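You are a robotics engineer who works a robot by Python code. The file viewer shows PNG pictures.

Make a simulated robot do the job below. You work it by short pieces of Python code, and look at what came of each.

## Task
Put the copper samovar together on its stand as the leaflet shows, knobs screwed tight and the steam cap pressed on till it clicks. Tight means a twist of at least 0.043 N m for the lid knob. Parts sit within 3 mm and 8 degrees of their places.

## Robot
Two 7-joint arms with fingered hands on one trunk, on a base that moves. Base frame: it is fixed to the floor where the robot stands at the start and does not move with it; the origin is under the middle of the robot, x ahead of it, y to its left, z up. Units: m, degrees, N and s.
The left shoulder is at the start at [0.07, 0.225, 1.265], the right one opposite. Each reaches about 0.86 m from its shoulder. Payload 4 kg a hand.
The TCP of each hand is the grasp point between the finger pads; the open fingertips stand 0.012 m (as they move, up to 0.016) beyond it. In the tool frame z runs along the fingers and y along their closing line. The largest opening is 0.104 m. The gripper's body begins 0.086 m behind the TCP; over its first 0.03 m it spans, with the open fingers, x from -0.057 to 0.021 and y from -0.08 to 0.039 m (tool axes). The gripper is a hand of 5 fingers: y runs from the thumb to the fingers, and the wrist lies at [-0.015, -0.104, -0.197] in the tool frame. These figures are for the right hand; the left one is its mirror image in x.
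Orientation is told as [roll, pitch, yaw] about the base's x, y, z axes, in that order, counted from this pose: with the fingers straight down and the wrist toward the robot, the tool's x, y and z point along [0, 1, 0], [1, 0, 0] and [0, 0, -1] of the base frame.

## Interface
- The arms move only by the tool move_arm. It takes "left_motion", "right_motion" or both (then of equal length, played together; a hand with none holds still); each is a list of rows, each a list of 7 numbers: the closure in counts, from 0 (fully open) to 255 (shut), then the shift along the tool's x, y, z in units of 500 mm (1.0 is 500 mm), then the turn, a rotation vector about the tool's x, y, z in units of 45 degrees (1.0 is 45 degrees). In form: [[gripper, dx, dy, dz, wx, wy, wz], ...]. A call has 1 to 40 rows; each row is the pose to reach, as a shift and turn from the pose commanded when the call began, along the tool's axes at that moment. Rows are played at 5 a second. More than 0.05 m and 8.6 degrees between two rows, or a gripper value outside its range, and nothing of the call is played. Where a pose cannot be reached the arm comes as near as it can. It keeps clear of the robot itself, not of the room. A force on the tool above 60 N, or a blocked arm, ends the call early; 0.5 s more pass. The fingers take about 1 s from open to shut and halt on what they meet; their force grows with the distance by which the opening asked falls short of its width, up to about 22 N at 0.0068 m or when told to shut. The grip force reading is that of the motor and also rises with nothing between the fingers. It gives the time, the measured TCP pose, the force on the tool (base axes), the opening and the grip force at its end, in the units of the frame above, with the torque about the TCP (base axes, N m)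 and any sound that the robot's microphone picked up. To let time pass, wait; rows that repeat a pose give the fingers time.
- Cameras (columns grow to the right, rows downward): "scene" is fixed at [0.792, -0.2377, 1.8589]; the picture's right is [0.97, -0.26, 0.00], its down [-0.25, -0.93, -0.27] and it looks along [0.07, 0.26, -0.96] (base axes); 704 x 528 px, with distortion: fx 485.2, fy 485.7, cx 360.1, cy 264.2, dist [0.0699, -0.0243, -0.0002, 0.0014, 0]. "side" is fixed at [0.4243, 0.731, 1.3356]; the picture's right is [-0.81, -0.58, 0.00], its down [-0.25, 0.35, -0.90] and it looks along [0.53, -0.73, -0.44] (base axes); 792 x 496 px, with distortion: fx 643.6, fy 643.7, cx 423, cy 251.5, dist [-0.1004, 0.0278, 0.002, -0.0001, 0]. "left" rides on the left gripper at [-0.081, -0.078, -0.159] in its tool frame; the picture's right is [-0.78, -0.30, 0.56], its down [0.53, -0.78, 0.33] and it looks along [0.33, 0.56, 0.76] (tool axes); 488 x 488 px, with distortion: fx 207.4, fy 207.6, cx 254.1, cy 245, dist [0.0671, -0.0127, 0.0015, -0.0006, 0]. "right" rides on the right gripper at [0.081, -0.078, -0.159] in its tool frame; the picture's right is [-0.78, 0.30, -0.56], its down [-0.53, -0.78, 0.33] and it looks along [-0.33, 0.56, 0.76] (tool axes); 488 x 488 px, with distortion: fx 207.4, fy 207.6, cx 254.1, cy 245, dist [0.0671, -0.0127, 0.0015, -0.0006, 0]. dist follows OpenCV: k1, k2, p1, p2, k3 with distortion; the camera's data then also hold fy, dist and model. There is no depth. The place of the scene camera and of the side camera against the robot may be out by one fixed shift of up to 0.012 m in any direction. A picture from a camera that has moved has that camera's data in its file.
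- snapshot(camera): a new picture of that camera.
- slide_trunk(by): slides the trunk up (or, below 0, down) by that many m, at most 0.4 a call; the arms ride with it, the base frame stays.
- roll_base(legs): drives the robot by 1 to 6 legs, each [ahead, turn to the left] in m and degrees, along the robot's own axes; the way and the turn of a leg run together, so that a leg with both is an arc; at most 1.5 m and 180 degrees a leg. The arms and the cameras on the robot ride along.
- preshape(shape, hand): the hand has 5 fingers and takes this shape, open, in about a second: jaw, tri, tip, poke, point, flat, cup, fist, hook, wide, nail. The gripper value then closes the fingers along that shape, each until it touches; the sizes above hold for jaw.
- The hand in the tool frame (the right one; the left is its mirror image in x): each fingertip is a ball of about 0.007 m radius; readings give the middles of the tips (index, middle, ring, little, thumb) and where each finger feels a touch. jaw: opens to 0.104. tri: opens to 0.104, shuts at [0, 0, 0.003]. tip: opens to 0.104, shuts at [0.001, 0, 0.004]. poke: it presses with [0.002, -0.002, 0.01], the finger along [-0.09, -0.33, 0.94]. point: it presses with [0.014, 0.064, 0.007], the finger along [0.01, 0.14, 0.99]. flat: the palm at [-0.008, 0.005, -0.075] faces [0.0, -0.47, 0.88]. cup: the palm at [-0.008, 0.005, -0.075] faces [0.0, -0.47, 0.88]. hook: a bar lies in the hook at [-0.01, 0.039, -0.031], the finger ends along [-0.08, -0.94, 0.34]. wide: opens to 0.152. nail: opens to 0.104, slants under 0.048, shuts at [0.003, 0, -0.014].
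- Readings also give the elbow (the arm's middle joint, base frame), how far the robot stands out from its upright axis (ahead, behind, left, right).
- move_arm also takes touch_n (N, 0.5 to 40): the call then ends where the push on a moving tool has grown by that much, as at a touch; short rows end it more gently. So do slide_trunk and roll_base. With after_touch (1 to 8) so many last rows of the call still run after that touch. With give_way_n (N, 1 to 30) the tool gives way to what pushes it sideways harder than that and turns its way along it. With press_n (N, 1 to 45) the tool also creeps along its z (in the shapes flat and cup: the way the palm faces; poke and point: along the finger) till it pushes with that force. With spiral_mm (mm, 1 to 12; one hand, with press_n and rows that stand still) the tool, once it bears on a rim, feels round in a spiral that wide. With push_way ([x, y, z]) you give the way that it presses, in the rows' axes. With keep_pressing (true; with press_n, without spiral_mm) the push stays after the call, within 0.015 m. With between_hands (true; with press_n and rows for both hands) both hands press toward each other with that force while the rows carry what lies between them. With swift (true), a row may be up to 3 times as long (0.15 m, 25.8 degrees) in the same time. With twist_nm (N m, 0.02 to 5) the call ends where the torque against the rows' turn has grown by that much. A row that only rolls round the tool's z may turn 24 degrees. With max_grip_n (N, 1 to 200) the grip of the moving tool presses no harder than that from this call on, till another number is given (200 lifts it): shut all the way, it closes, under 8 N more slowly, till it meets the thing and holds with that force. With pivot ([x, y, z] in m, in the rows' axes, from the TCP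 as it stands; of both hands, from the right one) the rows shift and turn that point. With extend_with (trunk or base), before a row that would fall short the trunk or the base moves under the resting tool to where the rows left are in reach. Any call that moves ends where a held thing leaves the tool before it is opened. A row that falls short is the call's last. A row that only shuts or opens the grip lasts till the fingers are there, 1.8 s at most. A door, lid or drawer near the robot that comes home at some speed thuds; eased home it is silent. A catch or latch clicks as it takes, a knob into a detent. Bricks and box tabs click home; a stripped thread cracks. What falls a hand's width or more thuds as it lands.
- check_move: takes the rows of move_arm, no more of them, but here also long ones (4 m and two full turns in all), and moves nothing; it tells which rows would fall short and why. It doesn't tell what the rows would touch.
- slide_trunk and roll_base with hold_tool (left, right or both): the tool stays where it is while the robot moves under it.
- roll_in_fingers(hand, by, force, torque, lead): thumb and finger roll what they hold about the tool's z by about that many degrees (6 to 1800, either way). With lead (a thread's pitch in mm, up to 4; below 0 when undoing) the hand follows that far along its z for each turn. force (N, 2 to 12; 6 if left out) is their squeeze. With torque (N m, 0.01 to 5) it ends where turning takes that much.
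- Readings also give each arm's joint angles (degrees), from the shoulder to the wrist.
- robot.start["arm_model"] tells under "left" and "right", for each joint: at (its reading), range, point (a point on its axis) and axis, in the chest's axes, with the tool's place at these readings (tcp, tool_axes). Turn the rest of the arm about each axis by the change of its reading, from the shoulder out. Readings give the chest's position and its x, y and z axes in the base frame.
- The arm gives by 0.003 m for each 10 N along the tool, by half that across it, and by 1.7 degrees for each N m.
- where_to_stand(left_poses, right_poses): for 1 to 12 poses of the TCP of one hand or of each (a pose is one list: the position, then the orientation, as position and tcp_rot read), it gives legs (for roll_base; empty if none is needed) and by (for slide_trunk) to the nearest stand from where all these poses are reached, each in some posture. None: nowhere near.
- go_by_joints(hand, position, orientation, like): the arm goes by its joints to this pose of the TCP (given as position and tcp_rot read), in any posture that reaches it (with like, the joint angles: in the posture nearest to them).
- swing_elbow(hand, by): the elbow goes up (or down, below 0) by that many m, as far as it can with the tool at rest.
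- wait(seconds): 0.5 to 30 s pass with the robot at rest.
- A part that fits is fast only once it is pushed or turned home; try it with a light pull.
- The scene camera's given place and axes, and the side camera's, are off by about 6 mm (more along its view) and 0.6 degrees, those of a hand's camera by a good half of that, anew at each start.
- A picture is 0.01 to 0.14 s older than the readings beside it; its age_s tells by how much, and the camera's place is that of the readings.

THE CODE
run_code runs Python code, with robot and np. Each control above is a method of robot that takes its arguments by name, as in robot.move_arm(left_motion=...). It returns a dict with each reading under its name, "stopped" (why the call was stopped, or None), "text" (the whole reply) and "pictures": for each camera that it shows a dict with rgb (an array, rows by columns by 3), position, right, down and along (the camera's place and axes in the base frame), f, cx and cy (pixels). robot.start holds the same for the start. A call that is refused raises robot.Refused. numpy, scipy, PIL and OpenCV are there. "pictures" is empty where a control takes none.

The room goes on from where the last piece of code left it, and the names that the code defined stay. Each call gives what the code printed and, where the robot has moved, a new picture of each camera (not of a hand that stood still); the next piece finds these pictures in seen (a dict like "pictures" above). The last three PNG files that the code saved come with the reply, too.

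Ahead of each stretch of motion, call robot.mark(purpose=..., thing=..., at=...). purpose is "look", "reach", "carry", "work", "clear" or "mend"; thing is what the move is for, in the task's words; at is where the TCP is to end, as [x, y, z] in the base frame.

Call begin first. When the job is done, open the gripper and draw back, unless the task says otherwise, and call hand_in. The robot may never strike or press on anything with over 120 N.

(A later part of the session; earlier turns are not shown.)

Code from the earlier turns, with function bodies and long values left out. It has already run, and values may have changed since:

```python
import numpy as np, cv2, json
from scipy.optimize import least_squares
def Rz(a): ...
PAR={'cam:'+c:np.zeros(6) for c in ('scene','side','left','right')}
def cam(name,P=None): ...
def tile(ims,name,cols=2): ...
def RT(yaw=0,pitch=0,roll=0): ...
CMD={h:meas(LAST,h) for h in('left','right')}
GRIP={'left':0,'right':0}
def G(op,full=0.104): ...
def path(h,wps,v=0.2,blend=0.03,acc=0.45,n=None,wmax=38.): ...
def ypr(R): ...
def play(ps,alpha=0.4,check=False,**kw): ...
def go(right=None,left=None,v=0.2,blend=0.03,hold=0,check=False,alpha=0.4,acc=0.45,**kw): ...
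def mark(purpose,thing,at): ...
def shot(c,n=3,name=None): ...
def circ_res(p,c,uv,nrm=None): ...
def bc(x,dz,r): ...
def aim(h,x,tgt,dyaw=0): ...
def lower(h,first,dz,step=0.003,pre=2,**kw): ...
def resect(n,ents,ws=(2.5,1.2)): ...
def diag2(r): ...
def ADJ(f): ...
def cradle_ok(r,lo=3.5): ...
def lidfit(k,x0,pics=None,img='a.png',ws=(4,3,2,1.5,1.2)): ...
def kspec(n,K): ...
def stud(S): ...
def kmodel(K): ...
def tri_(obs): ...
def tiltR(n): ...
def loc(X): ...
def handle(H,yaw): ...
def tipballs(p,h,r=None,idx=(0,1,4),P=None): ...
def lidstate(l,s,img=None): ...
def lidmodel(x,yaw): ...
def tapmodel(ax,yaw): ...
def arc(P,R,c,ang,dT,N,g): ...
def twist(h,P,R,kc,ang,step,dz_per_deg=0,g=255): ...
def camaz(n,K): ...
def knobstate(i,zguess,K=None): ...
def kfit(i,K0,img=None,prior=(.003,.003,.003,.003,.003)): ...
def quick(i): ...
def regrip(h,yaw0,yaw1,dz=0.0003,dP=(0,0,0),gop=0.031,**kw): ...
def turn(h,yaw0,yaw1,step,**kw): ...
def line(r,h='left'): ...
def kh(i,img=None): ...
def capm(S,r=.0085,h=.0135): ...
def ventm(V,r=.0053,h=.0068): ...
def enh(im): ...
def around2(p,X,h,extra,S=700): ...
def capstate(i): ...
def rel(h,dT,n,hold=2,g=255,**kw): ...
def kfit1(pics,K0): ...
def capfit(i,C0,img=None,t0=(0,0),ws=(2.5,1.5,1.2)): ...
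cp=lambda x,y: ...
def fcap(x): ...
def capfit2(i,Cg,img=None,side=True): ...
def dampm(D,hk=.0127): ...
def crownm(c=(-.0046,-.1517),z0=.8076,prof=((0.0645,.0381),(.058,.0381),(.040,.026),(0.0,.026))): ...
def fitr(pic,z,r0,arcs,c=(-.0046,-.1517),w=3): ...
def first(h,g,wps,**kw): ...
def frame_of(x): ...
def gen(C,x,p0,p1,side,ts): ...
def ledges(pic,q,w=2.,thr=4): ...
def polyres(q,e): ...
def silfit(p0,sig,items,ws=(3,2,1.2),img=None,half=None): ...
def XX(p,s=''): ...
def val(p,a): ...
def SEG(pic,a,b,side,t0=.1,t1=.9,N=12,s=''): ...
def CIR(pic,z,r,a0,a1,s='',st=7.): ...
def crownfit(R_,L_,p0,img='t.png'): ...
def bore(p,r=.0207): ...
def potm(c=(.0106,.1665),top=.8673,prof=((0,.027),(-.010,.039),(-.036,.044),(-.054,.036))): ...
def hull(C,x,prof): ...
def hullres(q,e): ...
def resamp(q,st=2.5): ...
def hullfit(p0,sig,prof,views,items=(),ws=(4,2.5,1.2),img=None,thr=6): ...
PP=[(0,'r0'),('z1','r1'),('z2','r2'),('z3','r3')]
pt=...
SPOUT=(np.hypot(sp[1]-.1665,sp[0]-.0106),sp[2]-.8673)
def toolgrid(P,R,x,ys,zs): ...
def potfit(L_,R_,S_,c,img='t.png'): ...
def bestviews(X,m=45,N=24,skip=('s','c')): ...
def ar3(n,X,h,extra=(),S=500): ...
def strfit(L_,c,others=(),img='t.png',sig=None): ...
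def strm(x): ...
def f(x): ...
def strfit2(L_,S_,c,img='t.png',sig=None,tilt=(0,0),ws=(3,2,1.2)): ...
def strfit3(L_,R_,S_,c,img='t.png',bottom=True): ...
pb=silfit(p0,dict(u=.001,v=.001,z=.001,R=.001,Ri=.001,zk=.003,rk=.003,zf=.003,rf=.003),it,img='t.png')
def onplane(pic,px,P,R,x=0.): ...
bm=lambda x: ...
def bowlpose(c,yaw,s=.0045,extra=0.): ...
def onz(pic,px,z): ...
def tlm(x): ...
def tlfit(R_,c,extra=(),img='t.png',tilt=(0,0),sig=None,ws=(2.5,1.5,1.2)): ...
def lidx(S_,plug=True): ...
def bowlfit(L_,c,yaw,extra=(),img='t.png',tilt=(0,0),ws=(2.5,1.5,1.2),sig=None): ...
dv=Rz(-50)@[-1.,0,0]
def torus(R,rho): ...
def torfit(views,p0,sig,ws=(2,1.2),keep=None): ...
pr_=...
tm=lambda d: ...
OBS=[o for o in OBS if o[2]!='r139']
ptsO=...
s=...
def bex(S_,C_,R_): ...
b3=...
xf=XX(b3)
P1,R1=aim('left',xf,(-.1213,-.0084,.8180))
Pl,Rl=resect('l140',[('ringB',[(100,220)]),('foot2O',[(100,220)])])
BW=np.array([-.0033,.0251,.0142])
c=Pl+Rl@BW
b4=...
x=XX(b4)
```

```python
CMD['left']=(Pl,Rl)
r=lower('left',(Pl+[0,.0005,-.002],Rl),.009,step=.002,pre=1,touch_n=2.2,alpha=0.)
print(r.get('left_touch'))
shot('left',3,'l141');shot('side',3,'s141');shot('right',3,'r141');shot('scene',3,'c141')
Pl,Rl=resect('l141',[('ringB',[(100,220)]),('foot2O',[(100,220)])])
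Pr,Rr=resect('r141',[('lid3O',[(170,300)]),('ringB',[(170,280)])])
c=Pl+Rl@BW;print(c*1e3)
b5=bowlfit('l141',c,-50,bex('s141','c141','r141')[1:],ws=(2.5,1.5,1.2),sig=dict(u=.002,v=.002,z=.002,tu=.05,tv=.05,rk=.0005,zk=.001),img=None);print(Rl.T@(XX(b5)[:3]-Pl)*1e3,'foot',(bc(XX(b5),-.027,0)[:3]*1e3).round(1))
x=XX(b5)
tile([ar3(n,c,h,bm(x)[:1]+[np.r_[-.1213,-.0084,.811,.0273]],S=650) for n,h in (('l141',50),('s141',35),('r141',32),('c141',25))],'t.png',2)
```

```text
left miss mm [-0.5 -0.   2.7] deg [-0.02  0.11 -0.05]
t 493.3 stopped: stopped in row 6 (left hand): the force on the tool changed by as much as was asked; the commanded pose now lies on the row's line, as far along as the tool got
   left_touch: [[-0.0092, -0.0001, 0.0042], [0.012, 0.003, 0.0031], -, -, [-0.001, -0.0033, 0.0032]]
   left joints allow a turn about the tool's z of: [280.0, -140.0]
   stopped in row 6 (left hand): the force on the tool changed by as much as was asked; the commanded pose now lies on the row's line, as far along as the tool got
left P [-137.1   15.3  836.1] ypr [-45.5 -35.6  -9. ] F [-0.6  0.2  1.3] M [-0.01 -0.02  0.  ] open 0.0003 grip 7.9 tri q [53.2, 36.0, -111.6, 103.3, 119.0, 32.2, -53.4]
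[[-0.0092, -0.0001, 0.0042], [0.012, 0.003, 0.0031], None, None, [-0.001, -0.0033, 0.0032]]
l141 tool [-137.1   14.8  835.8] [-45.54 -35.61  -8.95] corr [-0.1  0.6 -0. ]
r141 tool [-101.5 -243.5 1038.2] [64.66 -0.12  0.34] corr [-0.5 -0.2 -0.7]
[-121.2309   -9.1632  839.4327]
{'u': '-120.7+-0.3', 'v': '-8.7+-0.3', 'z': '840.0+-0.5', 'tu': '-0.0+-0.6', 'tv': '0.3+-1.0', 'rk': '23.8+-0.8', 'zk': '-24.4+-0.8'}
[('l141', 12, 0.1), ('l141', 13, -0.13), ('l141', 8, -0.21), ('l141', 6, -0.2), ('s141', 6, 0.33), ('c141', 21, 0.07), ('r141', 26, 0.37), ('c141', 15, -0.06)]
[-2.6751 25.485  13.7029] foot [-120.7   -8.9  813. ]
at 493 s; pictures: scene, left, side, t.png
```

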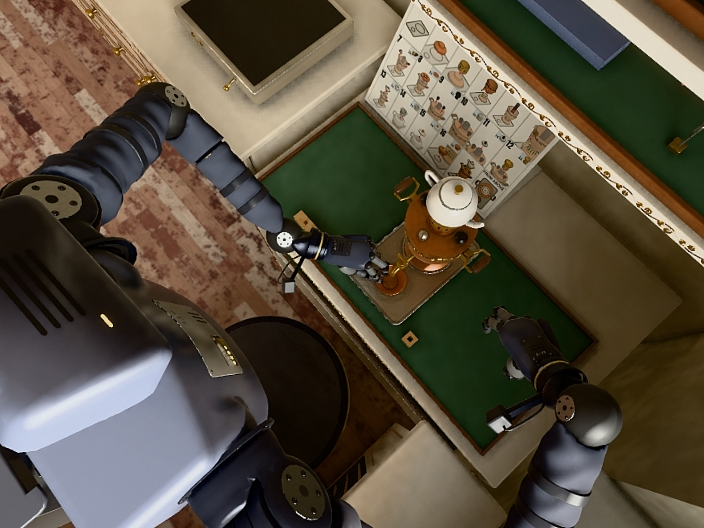

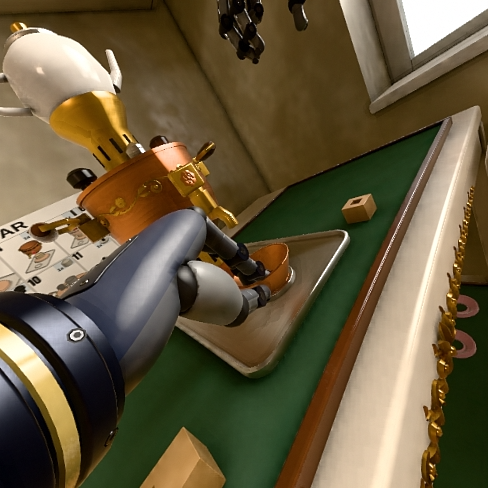

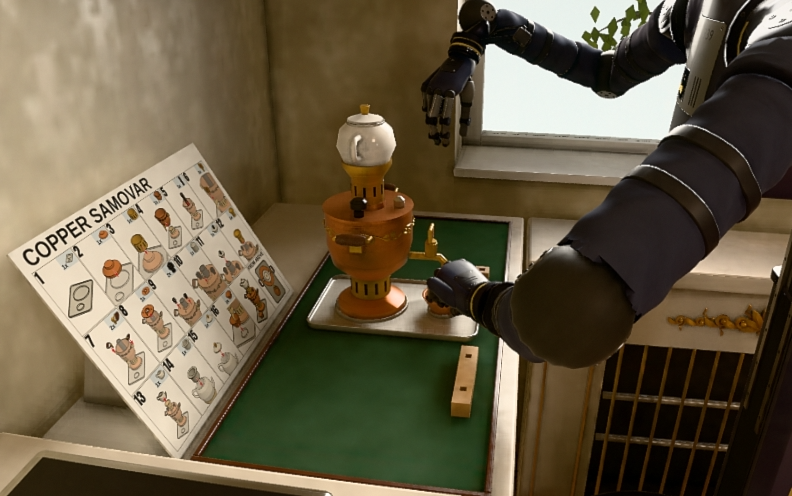

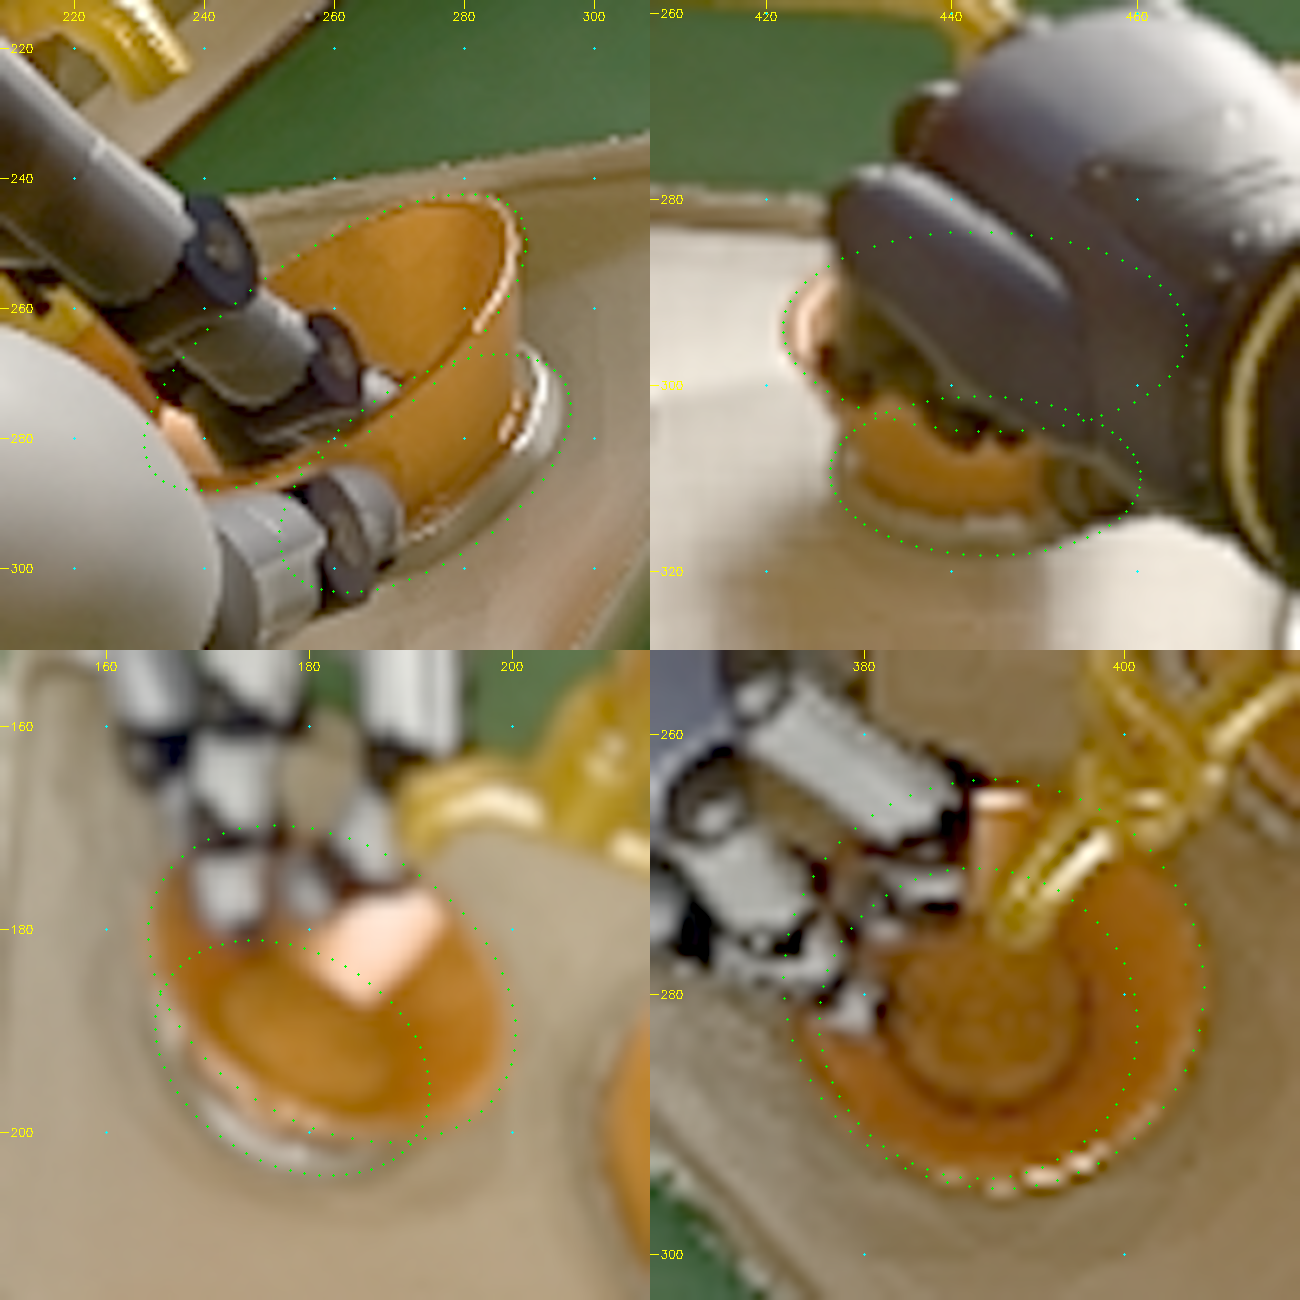

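```python
CMD['left']=(Pl,Rl)
az=np.degrees(np.arctan2(Pl[1]-b5['v'],Pl[0]-b5['u']));out=Rz(az)@[1.,0,0];up=out*np.sin(np.radians(32))+np.array([0,0,np.cos(np.radians(32))]);print(az)
Pe=np.array([-.20,.19,.94])
mark('clear','drip bowl',Pe)
ps=[(Pl+[0,0,.0005],Rl,G(.017))];GRIP['left']=G(.017)
ps+=path('left',[(Pl+up*.026,Rl,G(.017)),(Pl+up*.036+out*.035,Rl,G(.03)),(Pe,RT(-50,-25,0),0)],v=.13,blend=.008,acc=.2)
Pr0,Rr0=CMD['right'];g0=GRIP['right']
pr=[(Pr0,Rr0,g0*(1-(k+1)/len(ps))) for k in range(len(ps))]
r=play({'left':ps,'right':pr},0.,max_grip_n=200)
shot('left',3,'l142');shot('side',3,'s142');shot('right',3,'r142');shot('scene',3,'c142')
Pl,Rl=resect('l142',[('ringB',[(100,220)]),('foot2O',[(100,220)]),('lid3O',[(100,170)])])
Pr,Rr=resect('r142',[('lid3O',[(170,300)]),('ringB',[(170,280)])])
p0=dict(pb);p0.update(u=-.1213,v=-.0084,z=.838,tu=0,tv=0);it=[]
for n in('l142','s142','r142','c142'):
    a=camaz(n,XX(p0));it+=[CIR(n,0,'R',a+100,a+260),CIR(n,0,'Ri',a-90,a+90) if n in('r142','c142') else CIR(n,0,'R',a-80,a+80)]
b6=silfit(p0,dict(u=.002,v=.002,z=.002,tu=.05,tv=.05),it,ws=(2,1.2))
x=XX(b6)
tile([ar3(n,x[:3]-[0,0,.01],h,bm(x)[:1]+[np.r_[-.1213,-.0084,.811,.0273]],S=650) for n,h in (('l142',30),('s142',30),('r142',28),('c142',22))],'t.png',2)
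```

```text
124.91042665310657
left miss mm [ 1.3 -0.3  0.7] deg [ 0.04 -0.2   0.18]
right miss mm [-0.6  1.8 -0.8] deg [ 0.27  0.1  -0.4 ]
t 497.2 stopped: None
   left joints allow a turn about the tool's z of: [260.0, -40.0]
   right joints allow a turn about the tool's z of: [170.0, -160.0]
left P [-198.7  189.7  940.7] ypr [-49.9 -25.1   0.2] F [-0.4 -0.8  0.4] M [ 0.01 -0.    0.  ] open 0.0967 grip 0.1 tri q [78.4, 74.9, -127.1, 135.2, 140.8, 19.4, -80.9]
right P [-100.6 -243.2 1039.2] ypr [64.6 -0.2  0.2] F [1.  0.2 1.1] M [ 0.01 -0.    0.04] open 0.1004 grip 0.0 tri q [24.9, 59.3, -12.9, 111.7, 89.5, -82.3, -33.5]
l142 tool [-200.1  188.8  939.3] [-49.91 -25.12   0.2 ] corr [ 0.  -0.3 -0.8]
r142 tool [-101.3 -243.3 1038.3] [64.68 -0.14  0.31] corr [-0.7 -0.1 -0.5]
{'u': '-121.5+-0.2', 'v': '-9.9+-0.2', 'z': '838.0+-0.2', 'tu': '2.0+-0.5', 'tv': '-0.8+-0.4'}
[('l142', 21, 0.03), ('l142', 18, -0.04), ('s142', 21, 0.06), ('s142', 22, 0.13), ('r142', 20, 0.26), ('r142', 24, 0.05), ('c142', 22, 0.3), ('c142', 25, 0.1)]
at 498 s; pictures: scene, right, left, side, t.png
```

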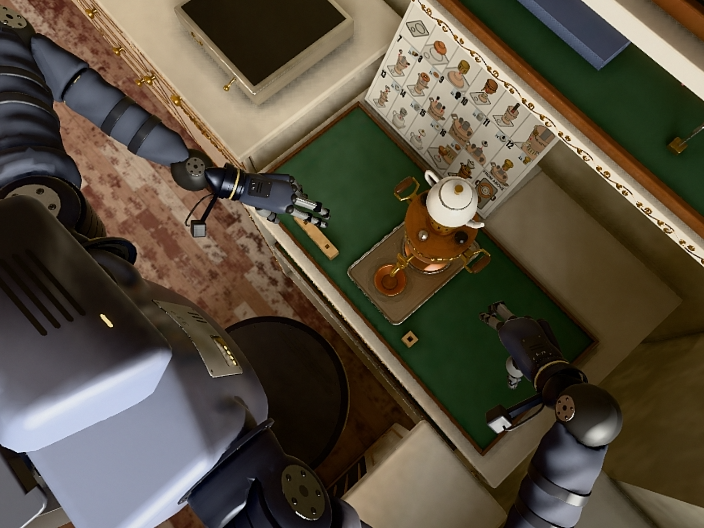

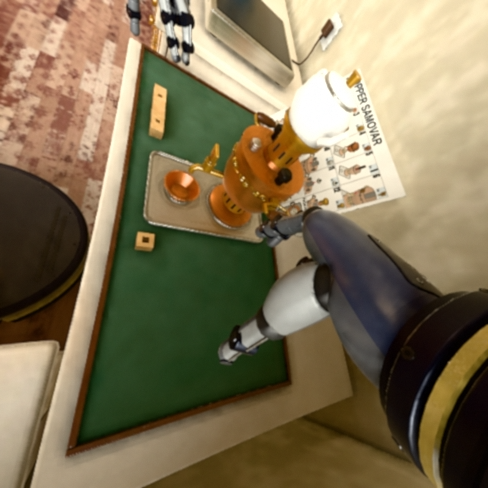

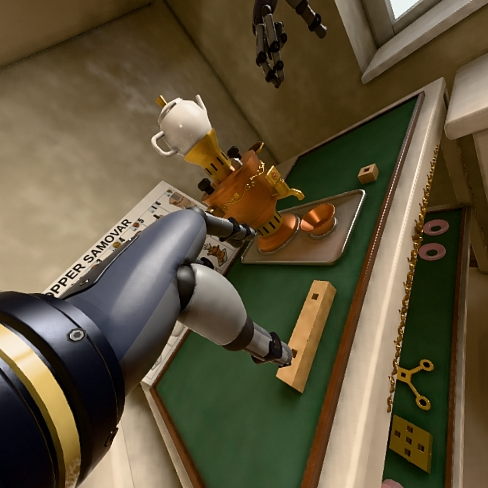

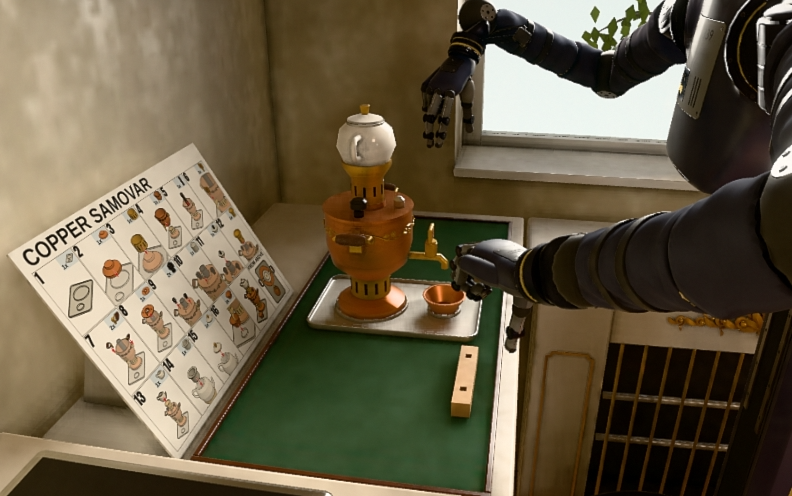

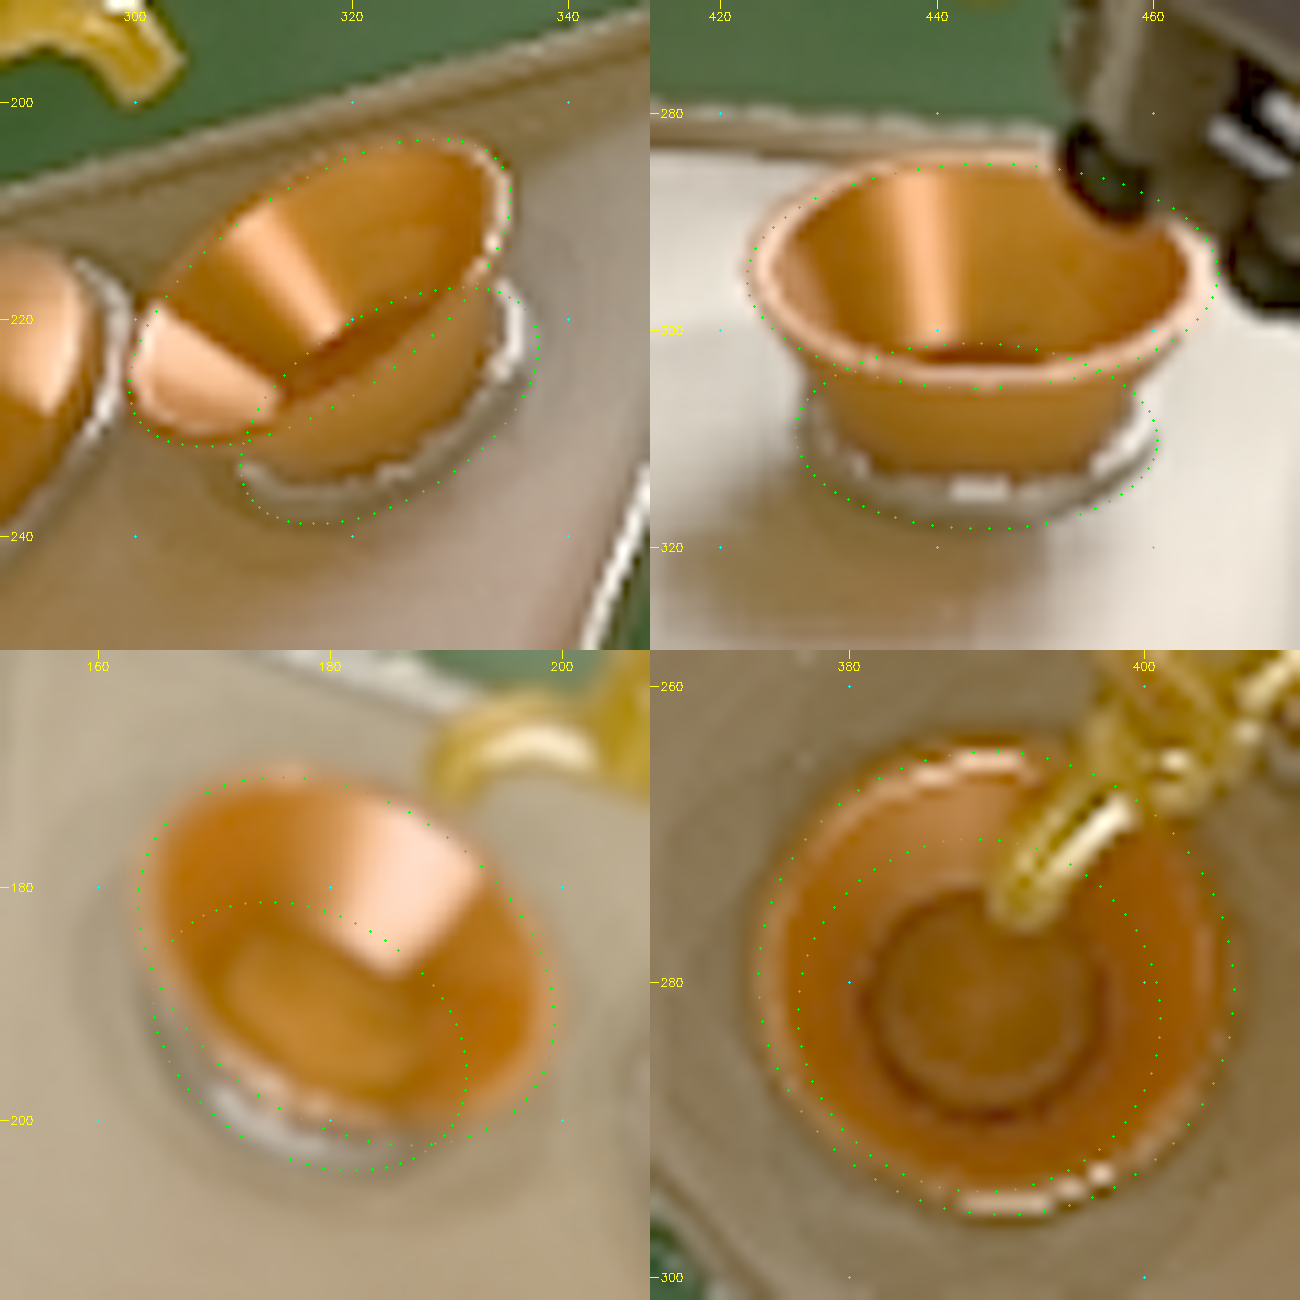

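```python
xl=np.array([-.0006,-.0079,.987,0,0])
q6=hullfit(dict(pt,u=.0005,v=-.0085,z=1.1143),dict(u=.003,v=.004,z=.003,tu=.03,tv=.03),PP,{'c142':None,'l142':None,'s142':None},ws=(2,1.2))
def spm(q,hd): 
    d=Rz(hd)@[1.,0,0];c=XX(q)[:3];return [np.array([c+d*SPOUT[0]+[0,0,SPOUT[1]]]*2),np.array([c-d*t+[0,0,-.012] for t in np.linspace(.04,.07,8)])]
ex=lidmodel(xl,-3)+tapmodel(xl,.4)+spm(q6,-90.5)
K=np.array([-.03,-.008,1.0])
tile([ar3('c142',K,85,ex,S=800),ar3('c111',K,85,ex,S=800),ar3('r142',K,110,ex,S=800),ar3('s142',K-[0,0,.03],125,ex,S=800)],'t.png',2)
tile([ar3('l142',K,95,(),S=800),ar3('s142',np.array([0,-.008,.99]),60,(),S=800)],'t2.png',2)
```

```text
{'u': '-0.7+-0.4', 'v': '-8.1+-0.4', 'z': '1115.0+-0.2', 'tu': '-0.8+-0.7', 'tv': '1.0+-0.7'}
[('c142', 65, 0.07), ('l142', 64, -0.1), ('s142', 61, 0.16)] []
at 498 s; pictures: t.png, t2.png
```

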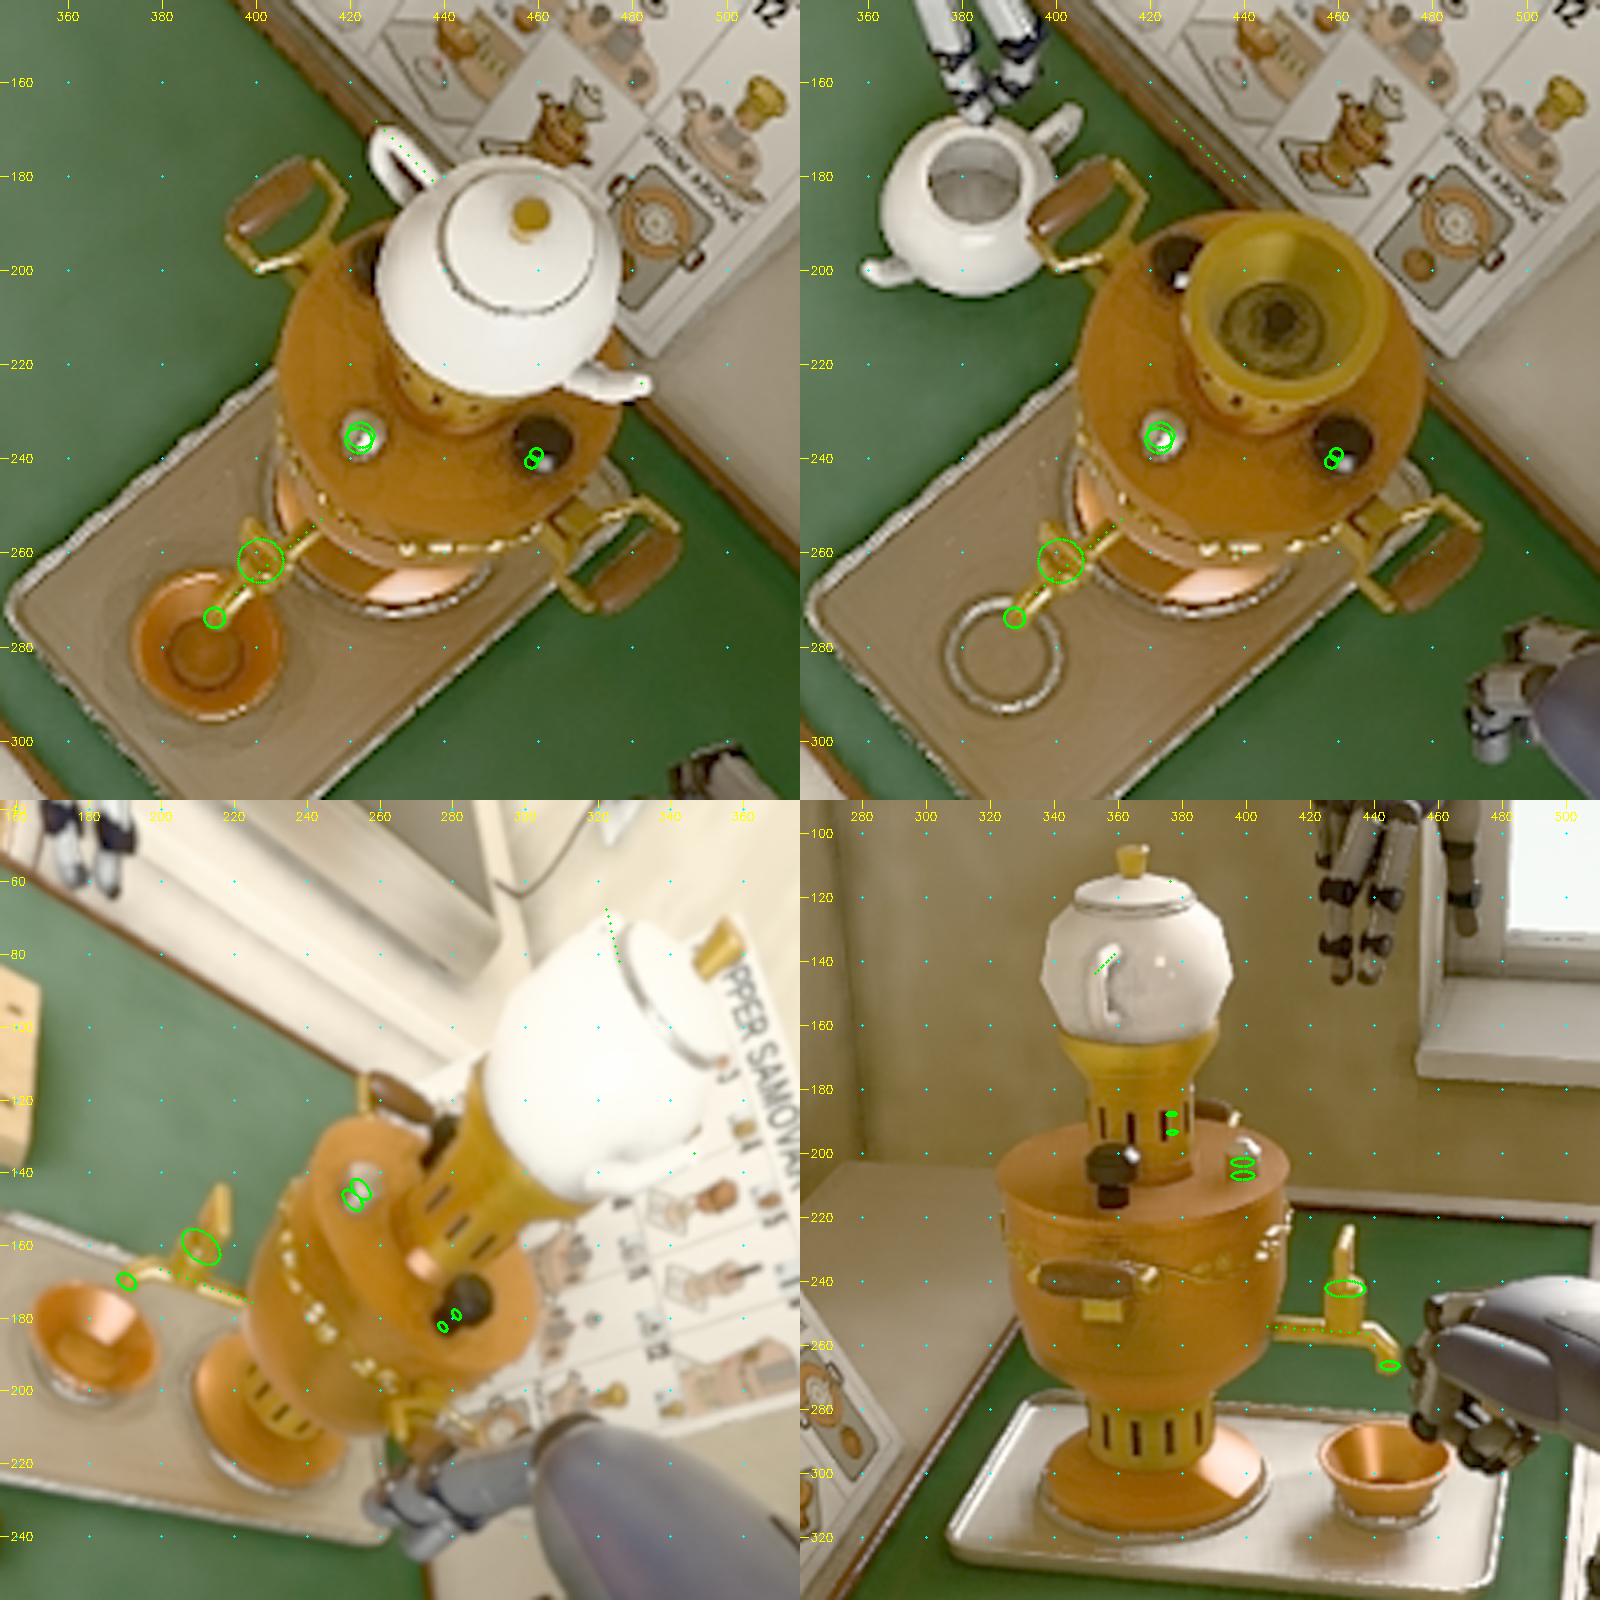

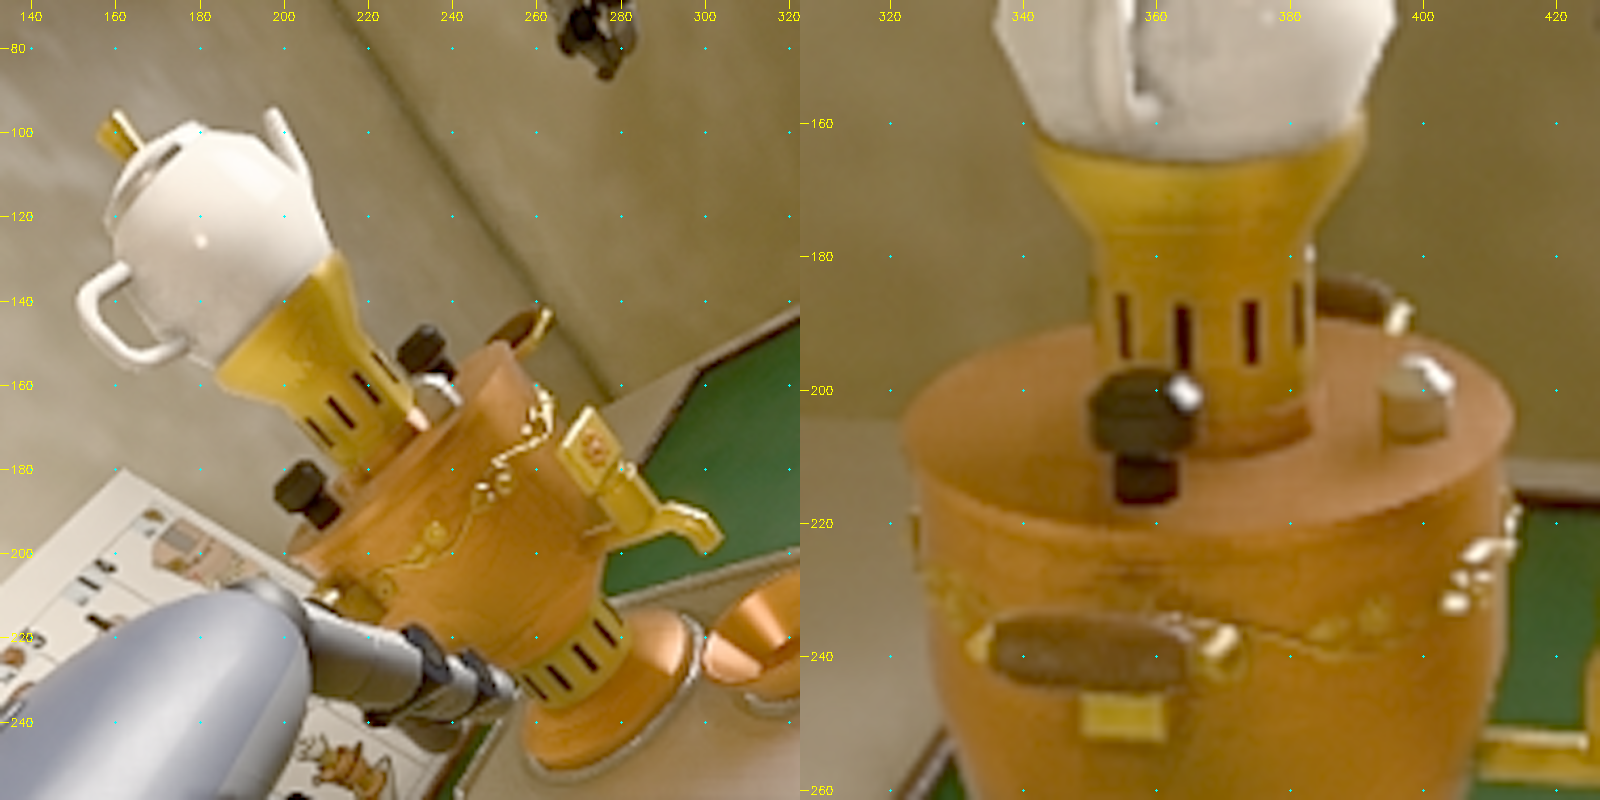

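```python
def kn(s): 
    o=[]
    for n in s[1]:
        a=camaz(n,np.array([p0['u'+s[0]],p0['v'+s[0]],1.01]))
        o+=[SEG(n,(-.0043,'rh'),(-.0125,'rh'),sd,.2,.8,N=4,s=s[0]) for sd in(1,-1)] if n[0]!='c' else [CIR(n,-.006,'rh',a+90,a+270,s=s[0],st=15)]
    return o
p0=dict(u1=.002,v1=.041,z1=1.0147,u2=-.003,v2=-.056,z2=1.0147,rh=.012,u=0,v=0,z=0)
it=kn(('1',['s142','s134','l142','c103','l110','r110']))+kn(('2',['l142','c142','c103','r142','r111','r103']))
k=silfit(p0,dict(u1=.002,v1=.002,u2=.002,v2=.002,rh=.0005),it,ws=(2,1.2))
print('lid yaw',np.degrees(np.arctan2(k['v1']-k['v2'],k['u1']-k['u2']))-90,'mid',(k['u1']+k['u2'])*500,(k['v1']+k['v2'])*500,'span',np.hypot(k['v1']-k['v2'],k['u1']-k['u2'])*1e3)
print('tray yaw',np.degrees(np.arctan2(PAR['c:ringB'][1]-pr_['v'],PAR['c:ringB'][0]-pr_['u'])))
```

```text
{'u1': '1.7+-0.2', 'v1': '41.3+-0.3', 'u2': '-2.8+-0.3', 'v2': '-56.2+-0.2', 'rh': '12.0+-0.1'}
[('s142', 4, -0.21), ('s142', 4, -0.09), ('s134', 4, -0.26), ('s134', 4, -0.04), ('l142', 4, 0.39), ('l142', 4, 0.51), ('c103', 12, 0.05), ('l110', 4, -0.12), ('l110', 4, 0.71), ('r110', 4, -0.25), ('r110', 4, -0.32), ('l142', 4, 0.11), ('l142', 4, 0.29), ('c142', 12, -0.13), ('c103', 12, -0.28), ('r142', 4, -0.58), ('r142', 4, -0.27), ('r111', 4, 0.11), ('r111', 4, 0.33), ('r103', 2, -0.38)]
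lid yaw -2.6466900478307736 mid -0.5626089905040792 -7.4341484588797035 span 97.62017820384132
tray yaw 0.5541233247032099
at 498 s; pictures: none, as the robot has not moved
```

```python
from PIL import Image
for cam in ("scene","side"):
    r = robot.snapshot(camera=cam)
    p = r["pictures"][cam]
    im = Image.fromarray(np.asarray(p["rgb"]).astype("uint8"))
    im = im.resize((im.width*2, im.height*2), Image.LANCZOS)
    im.save(f"final_{cam}.png")
print("ok")
```

```text
ok
at 500 s; pictures: final_scene.png, final_side.png
```

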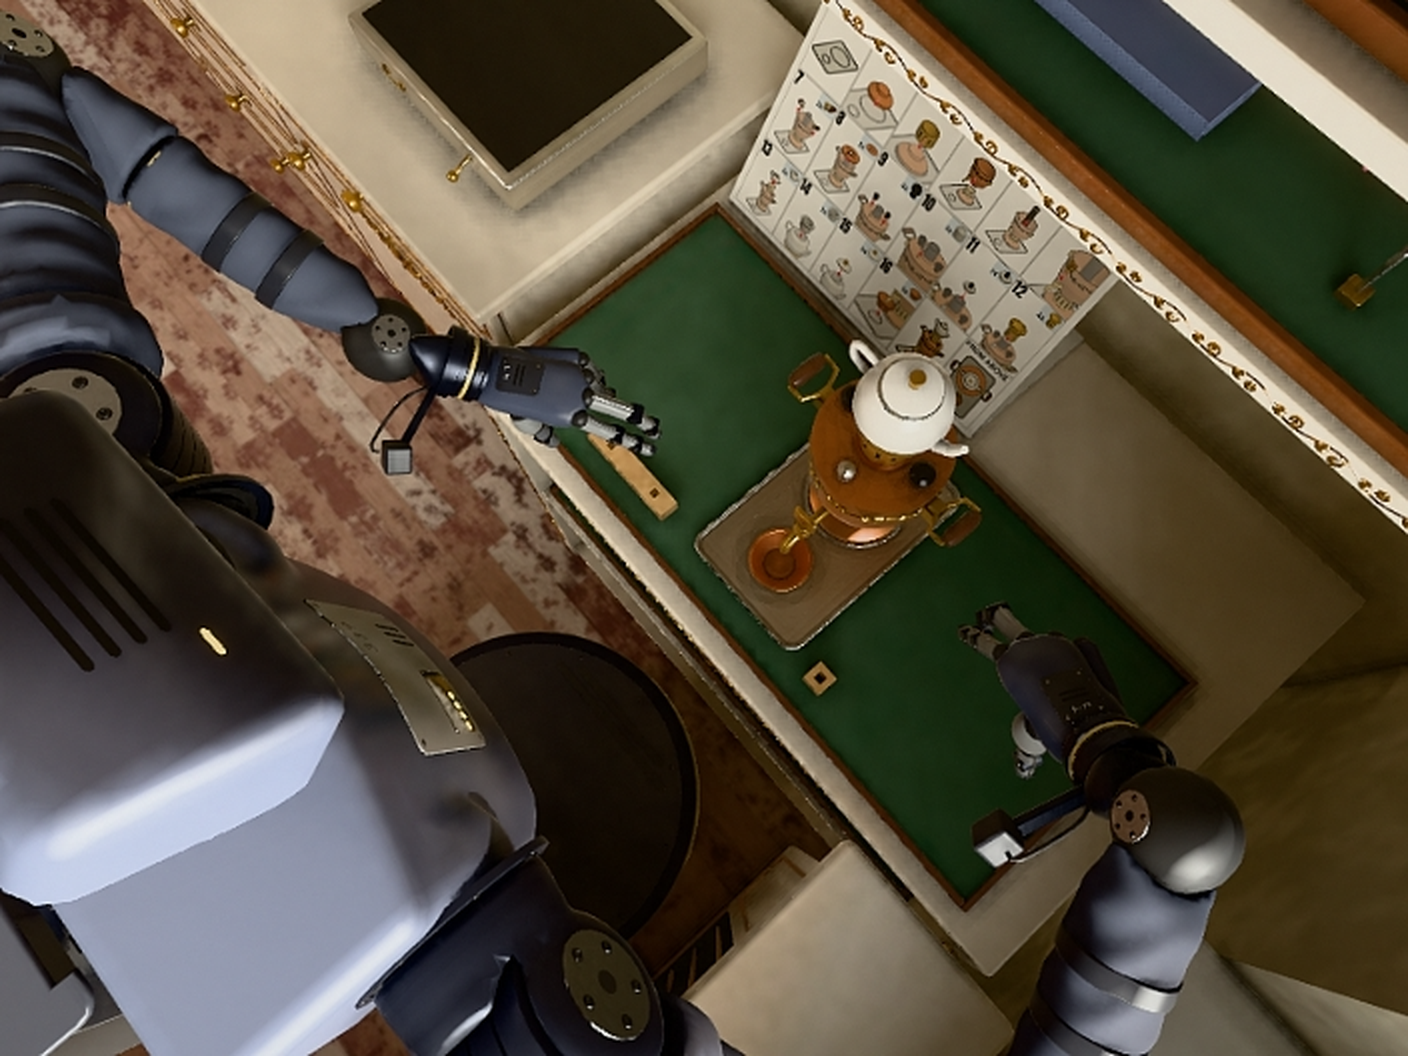

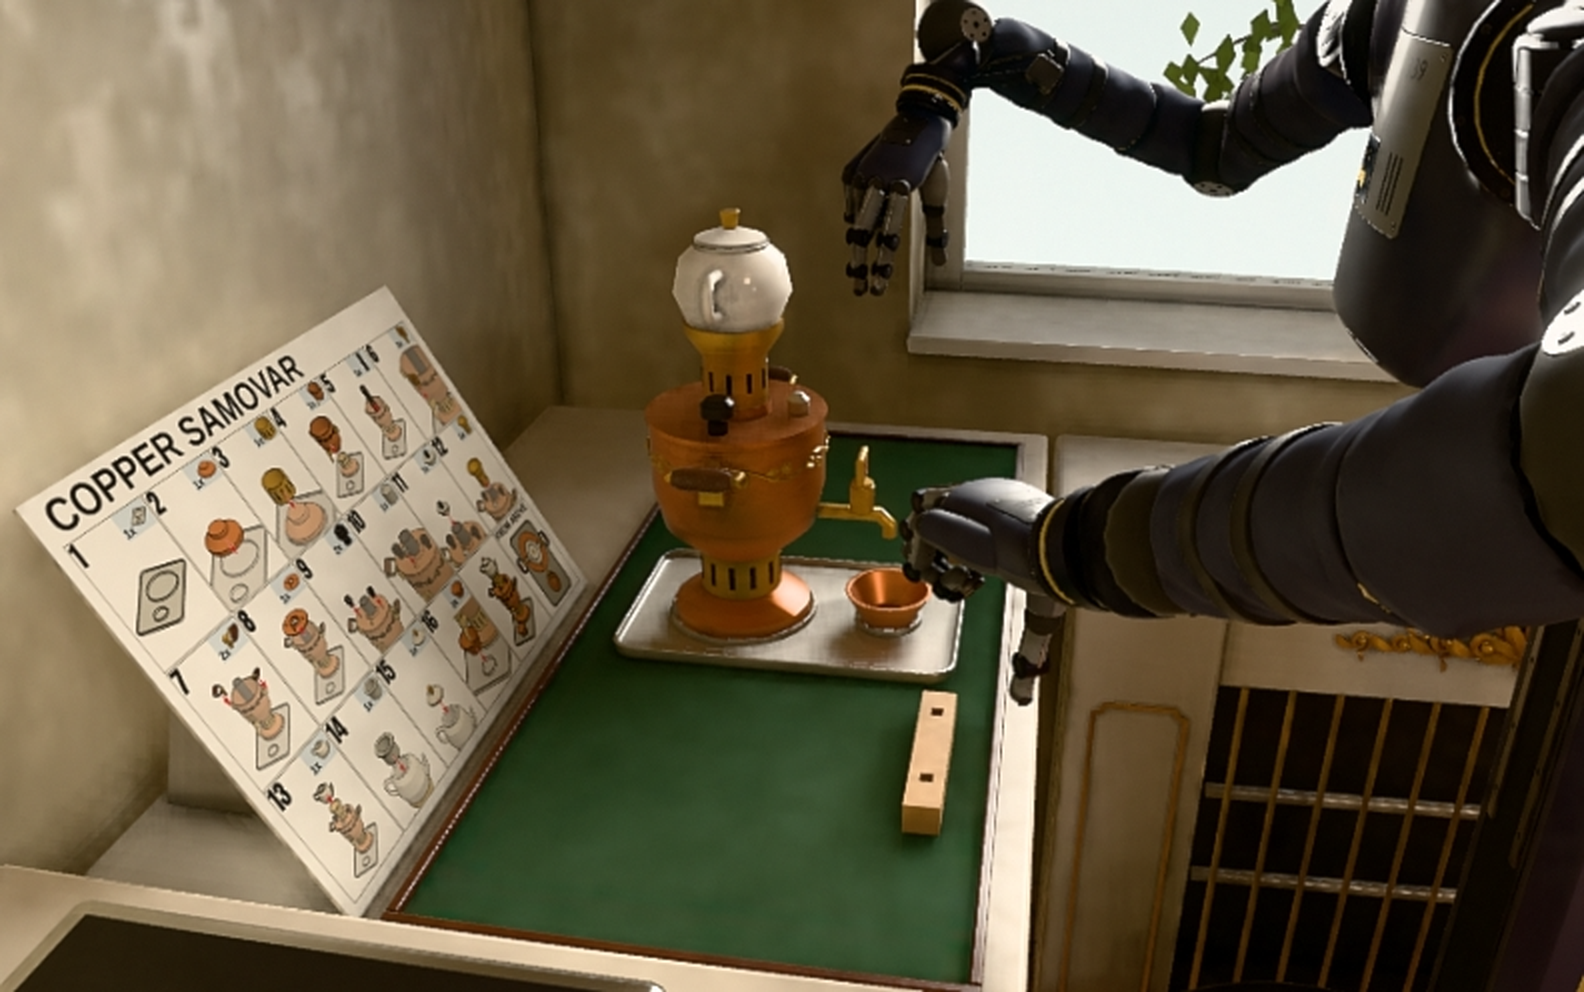

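Request:
hand_in()

```text
Handed in.
```

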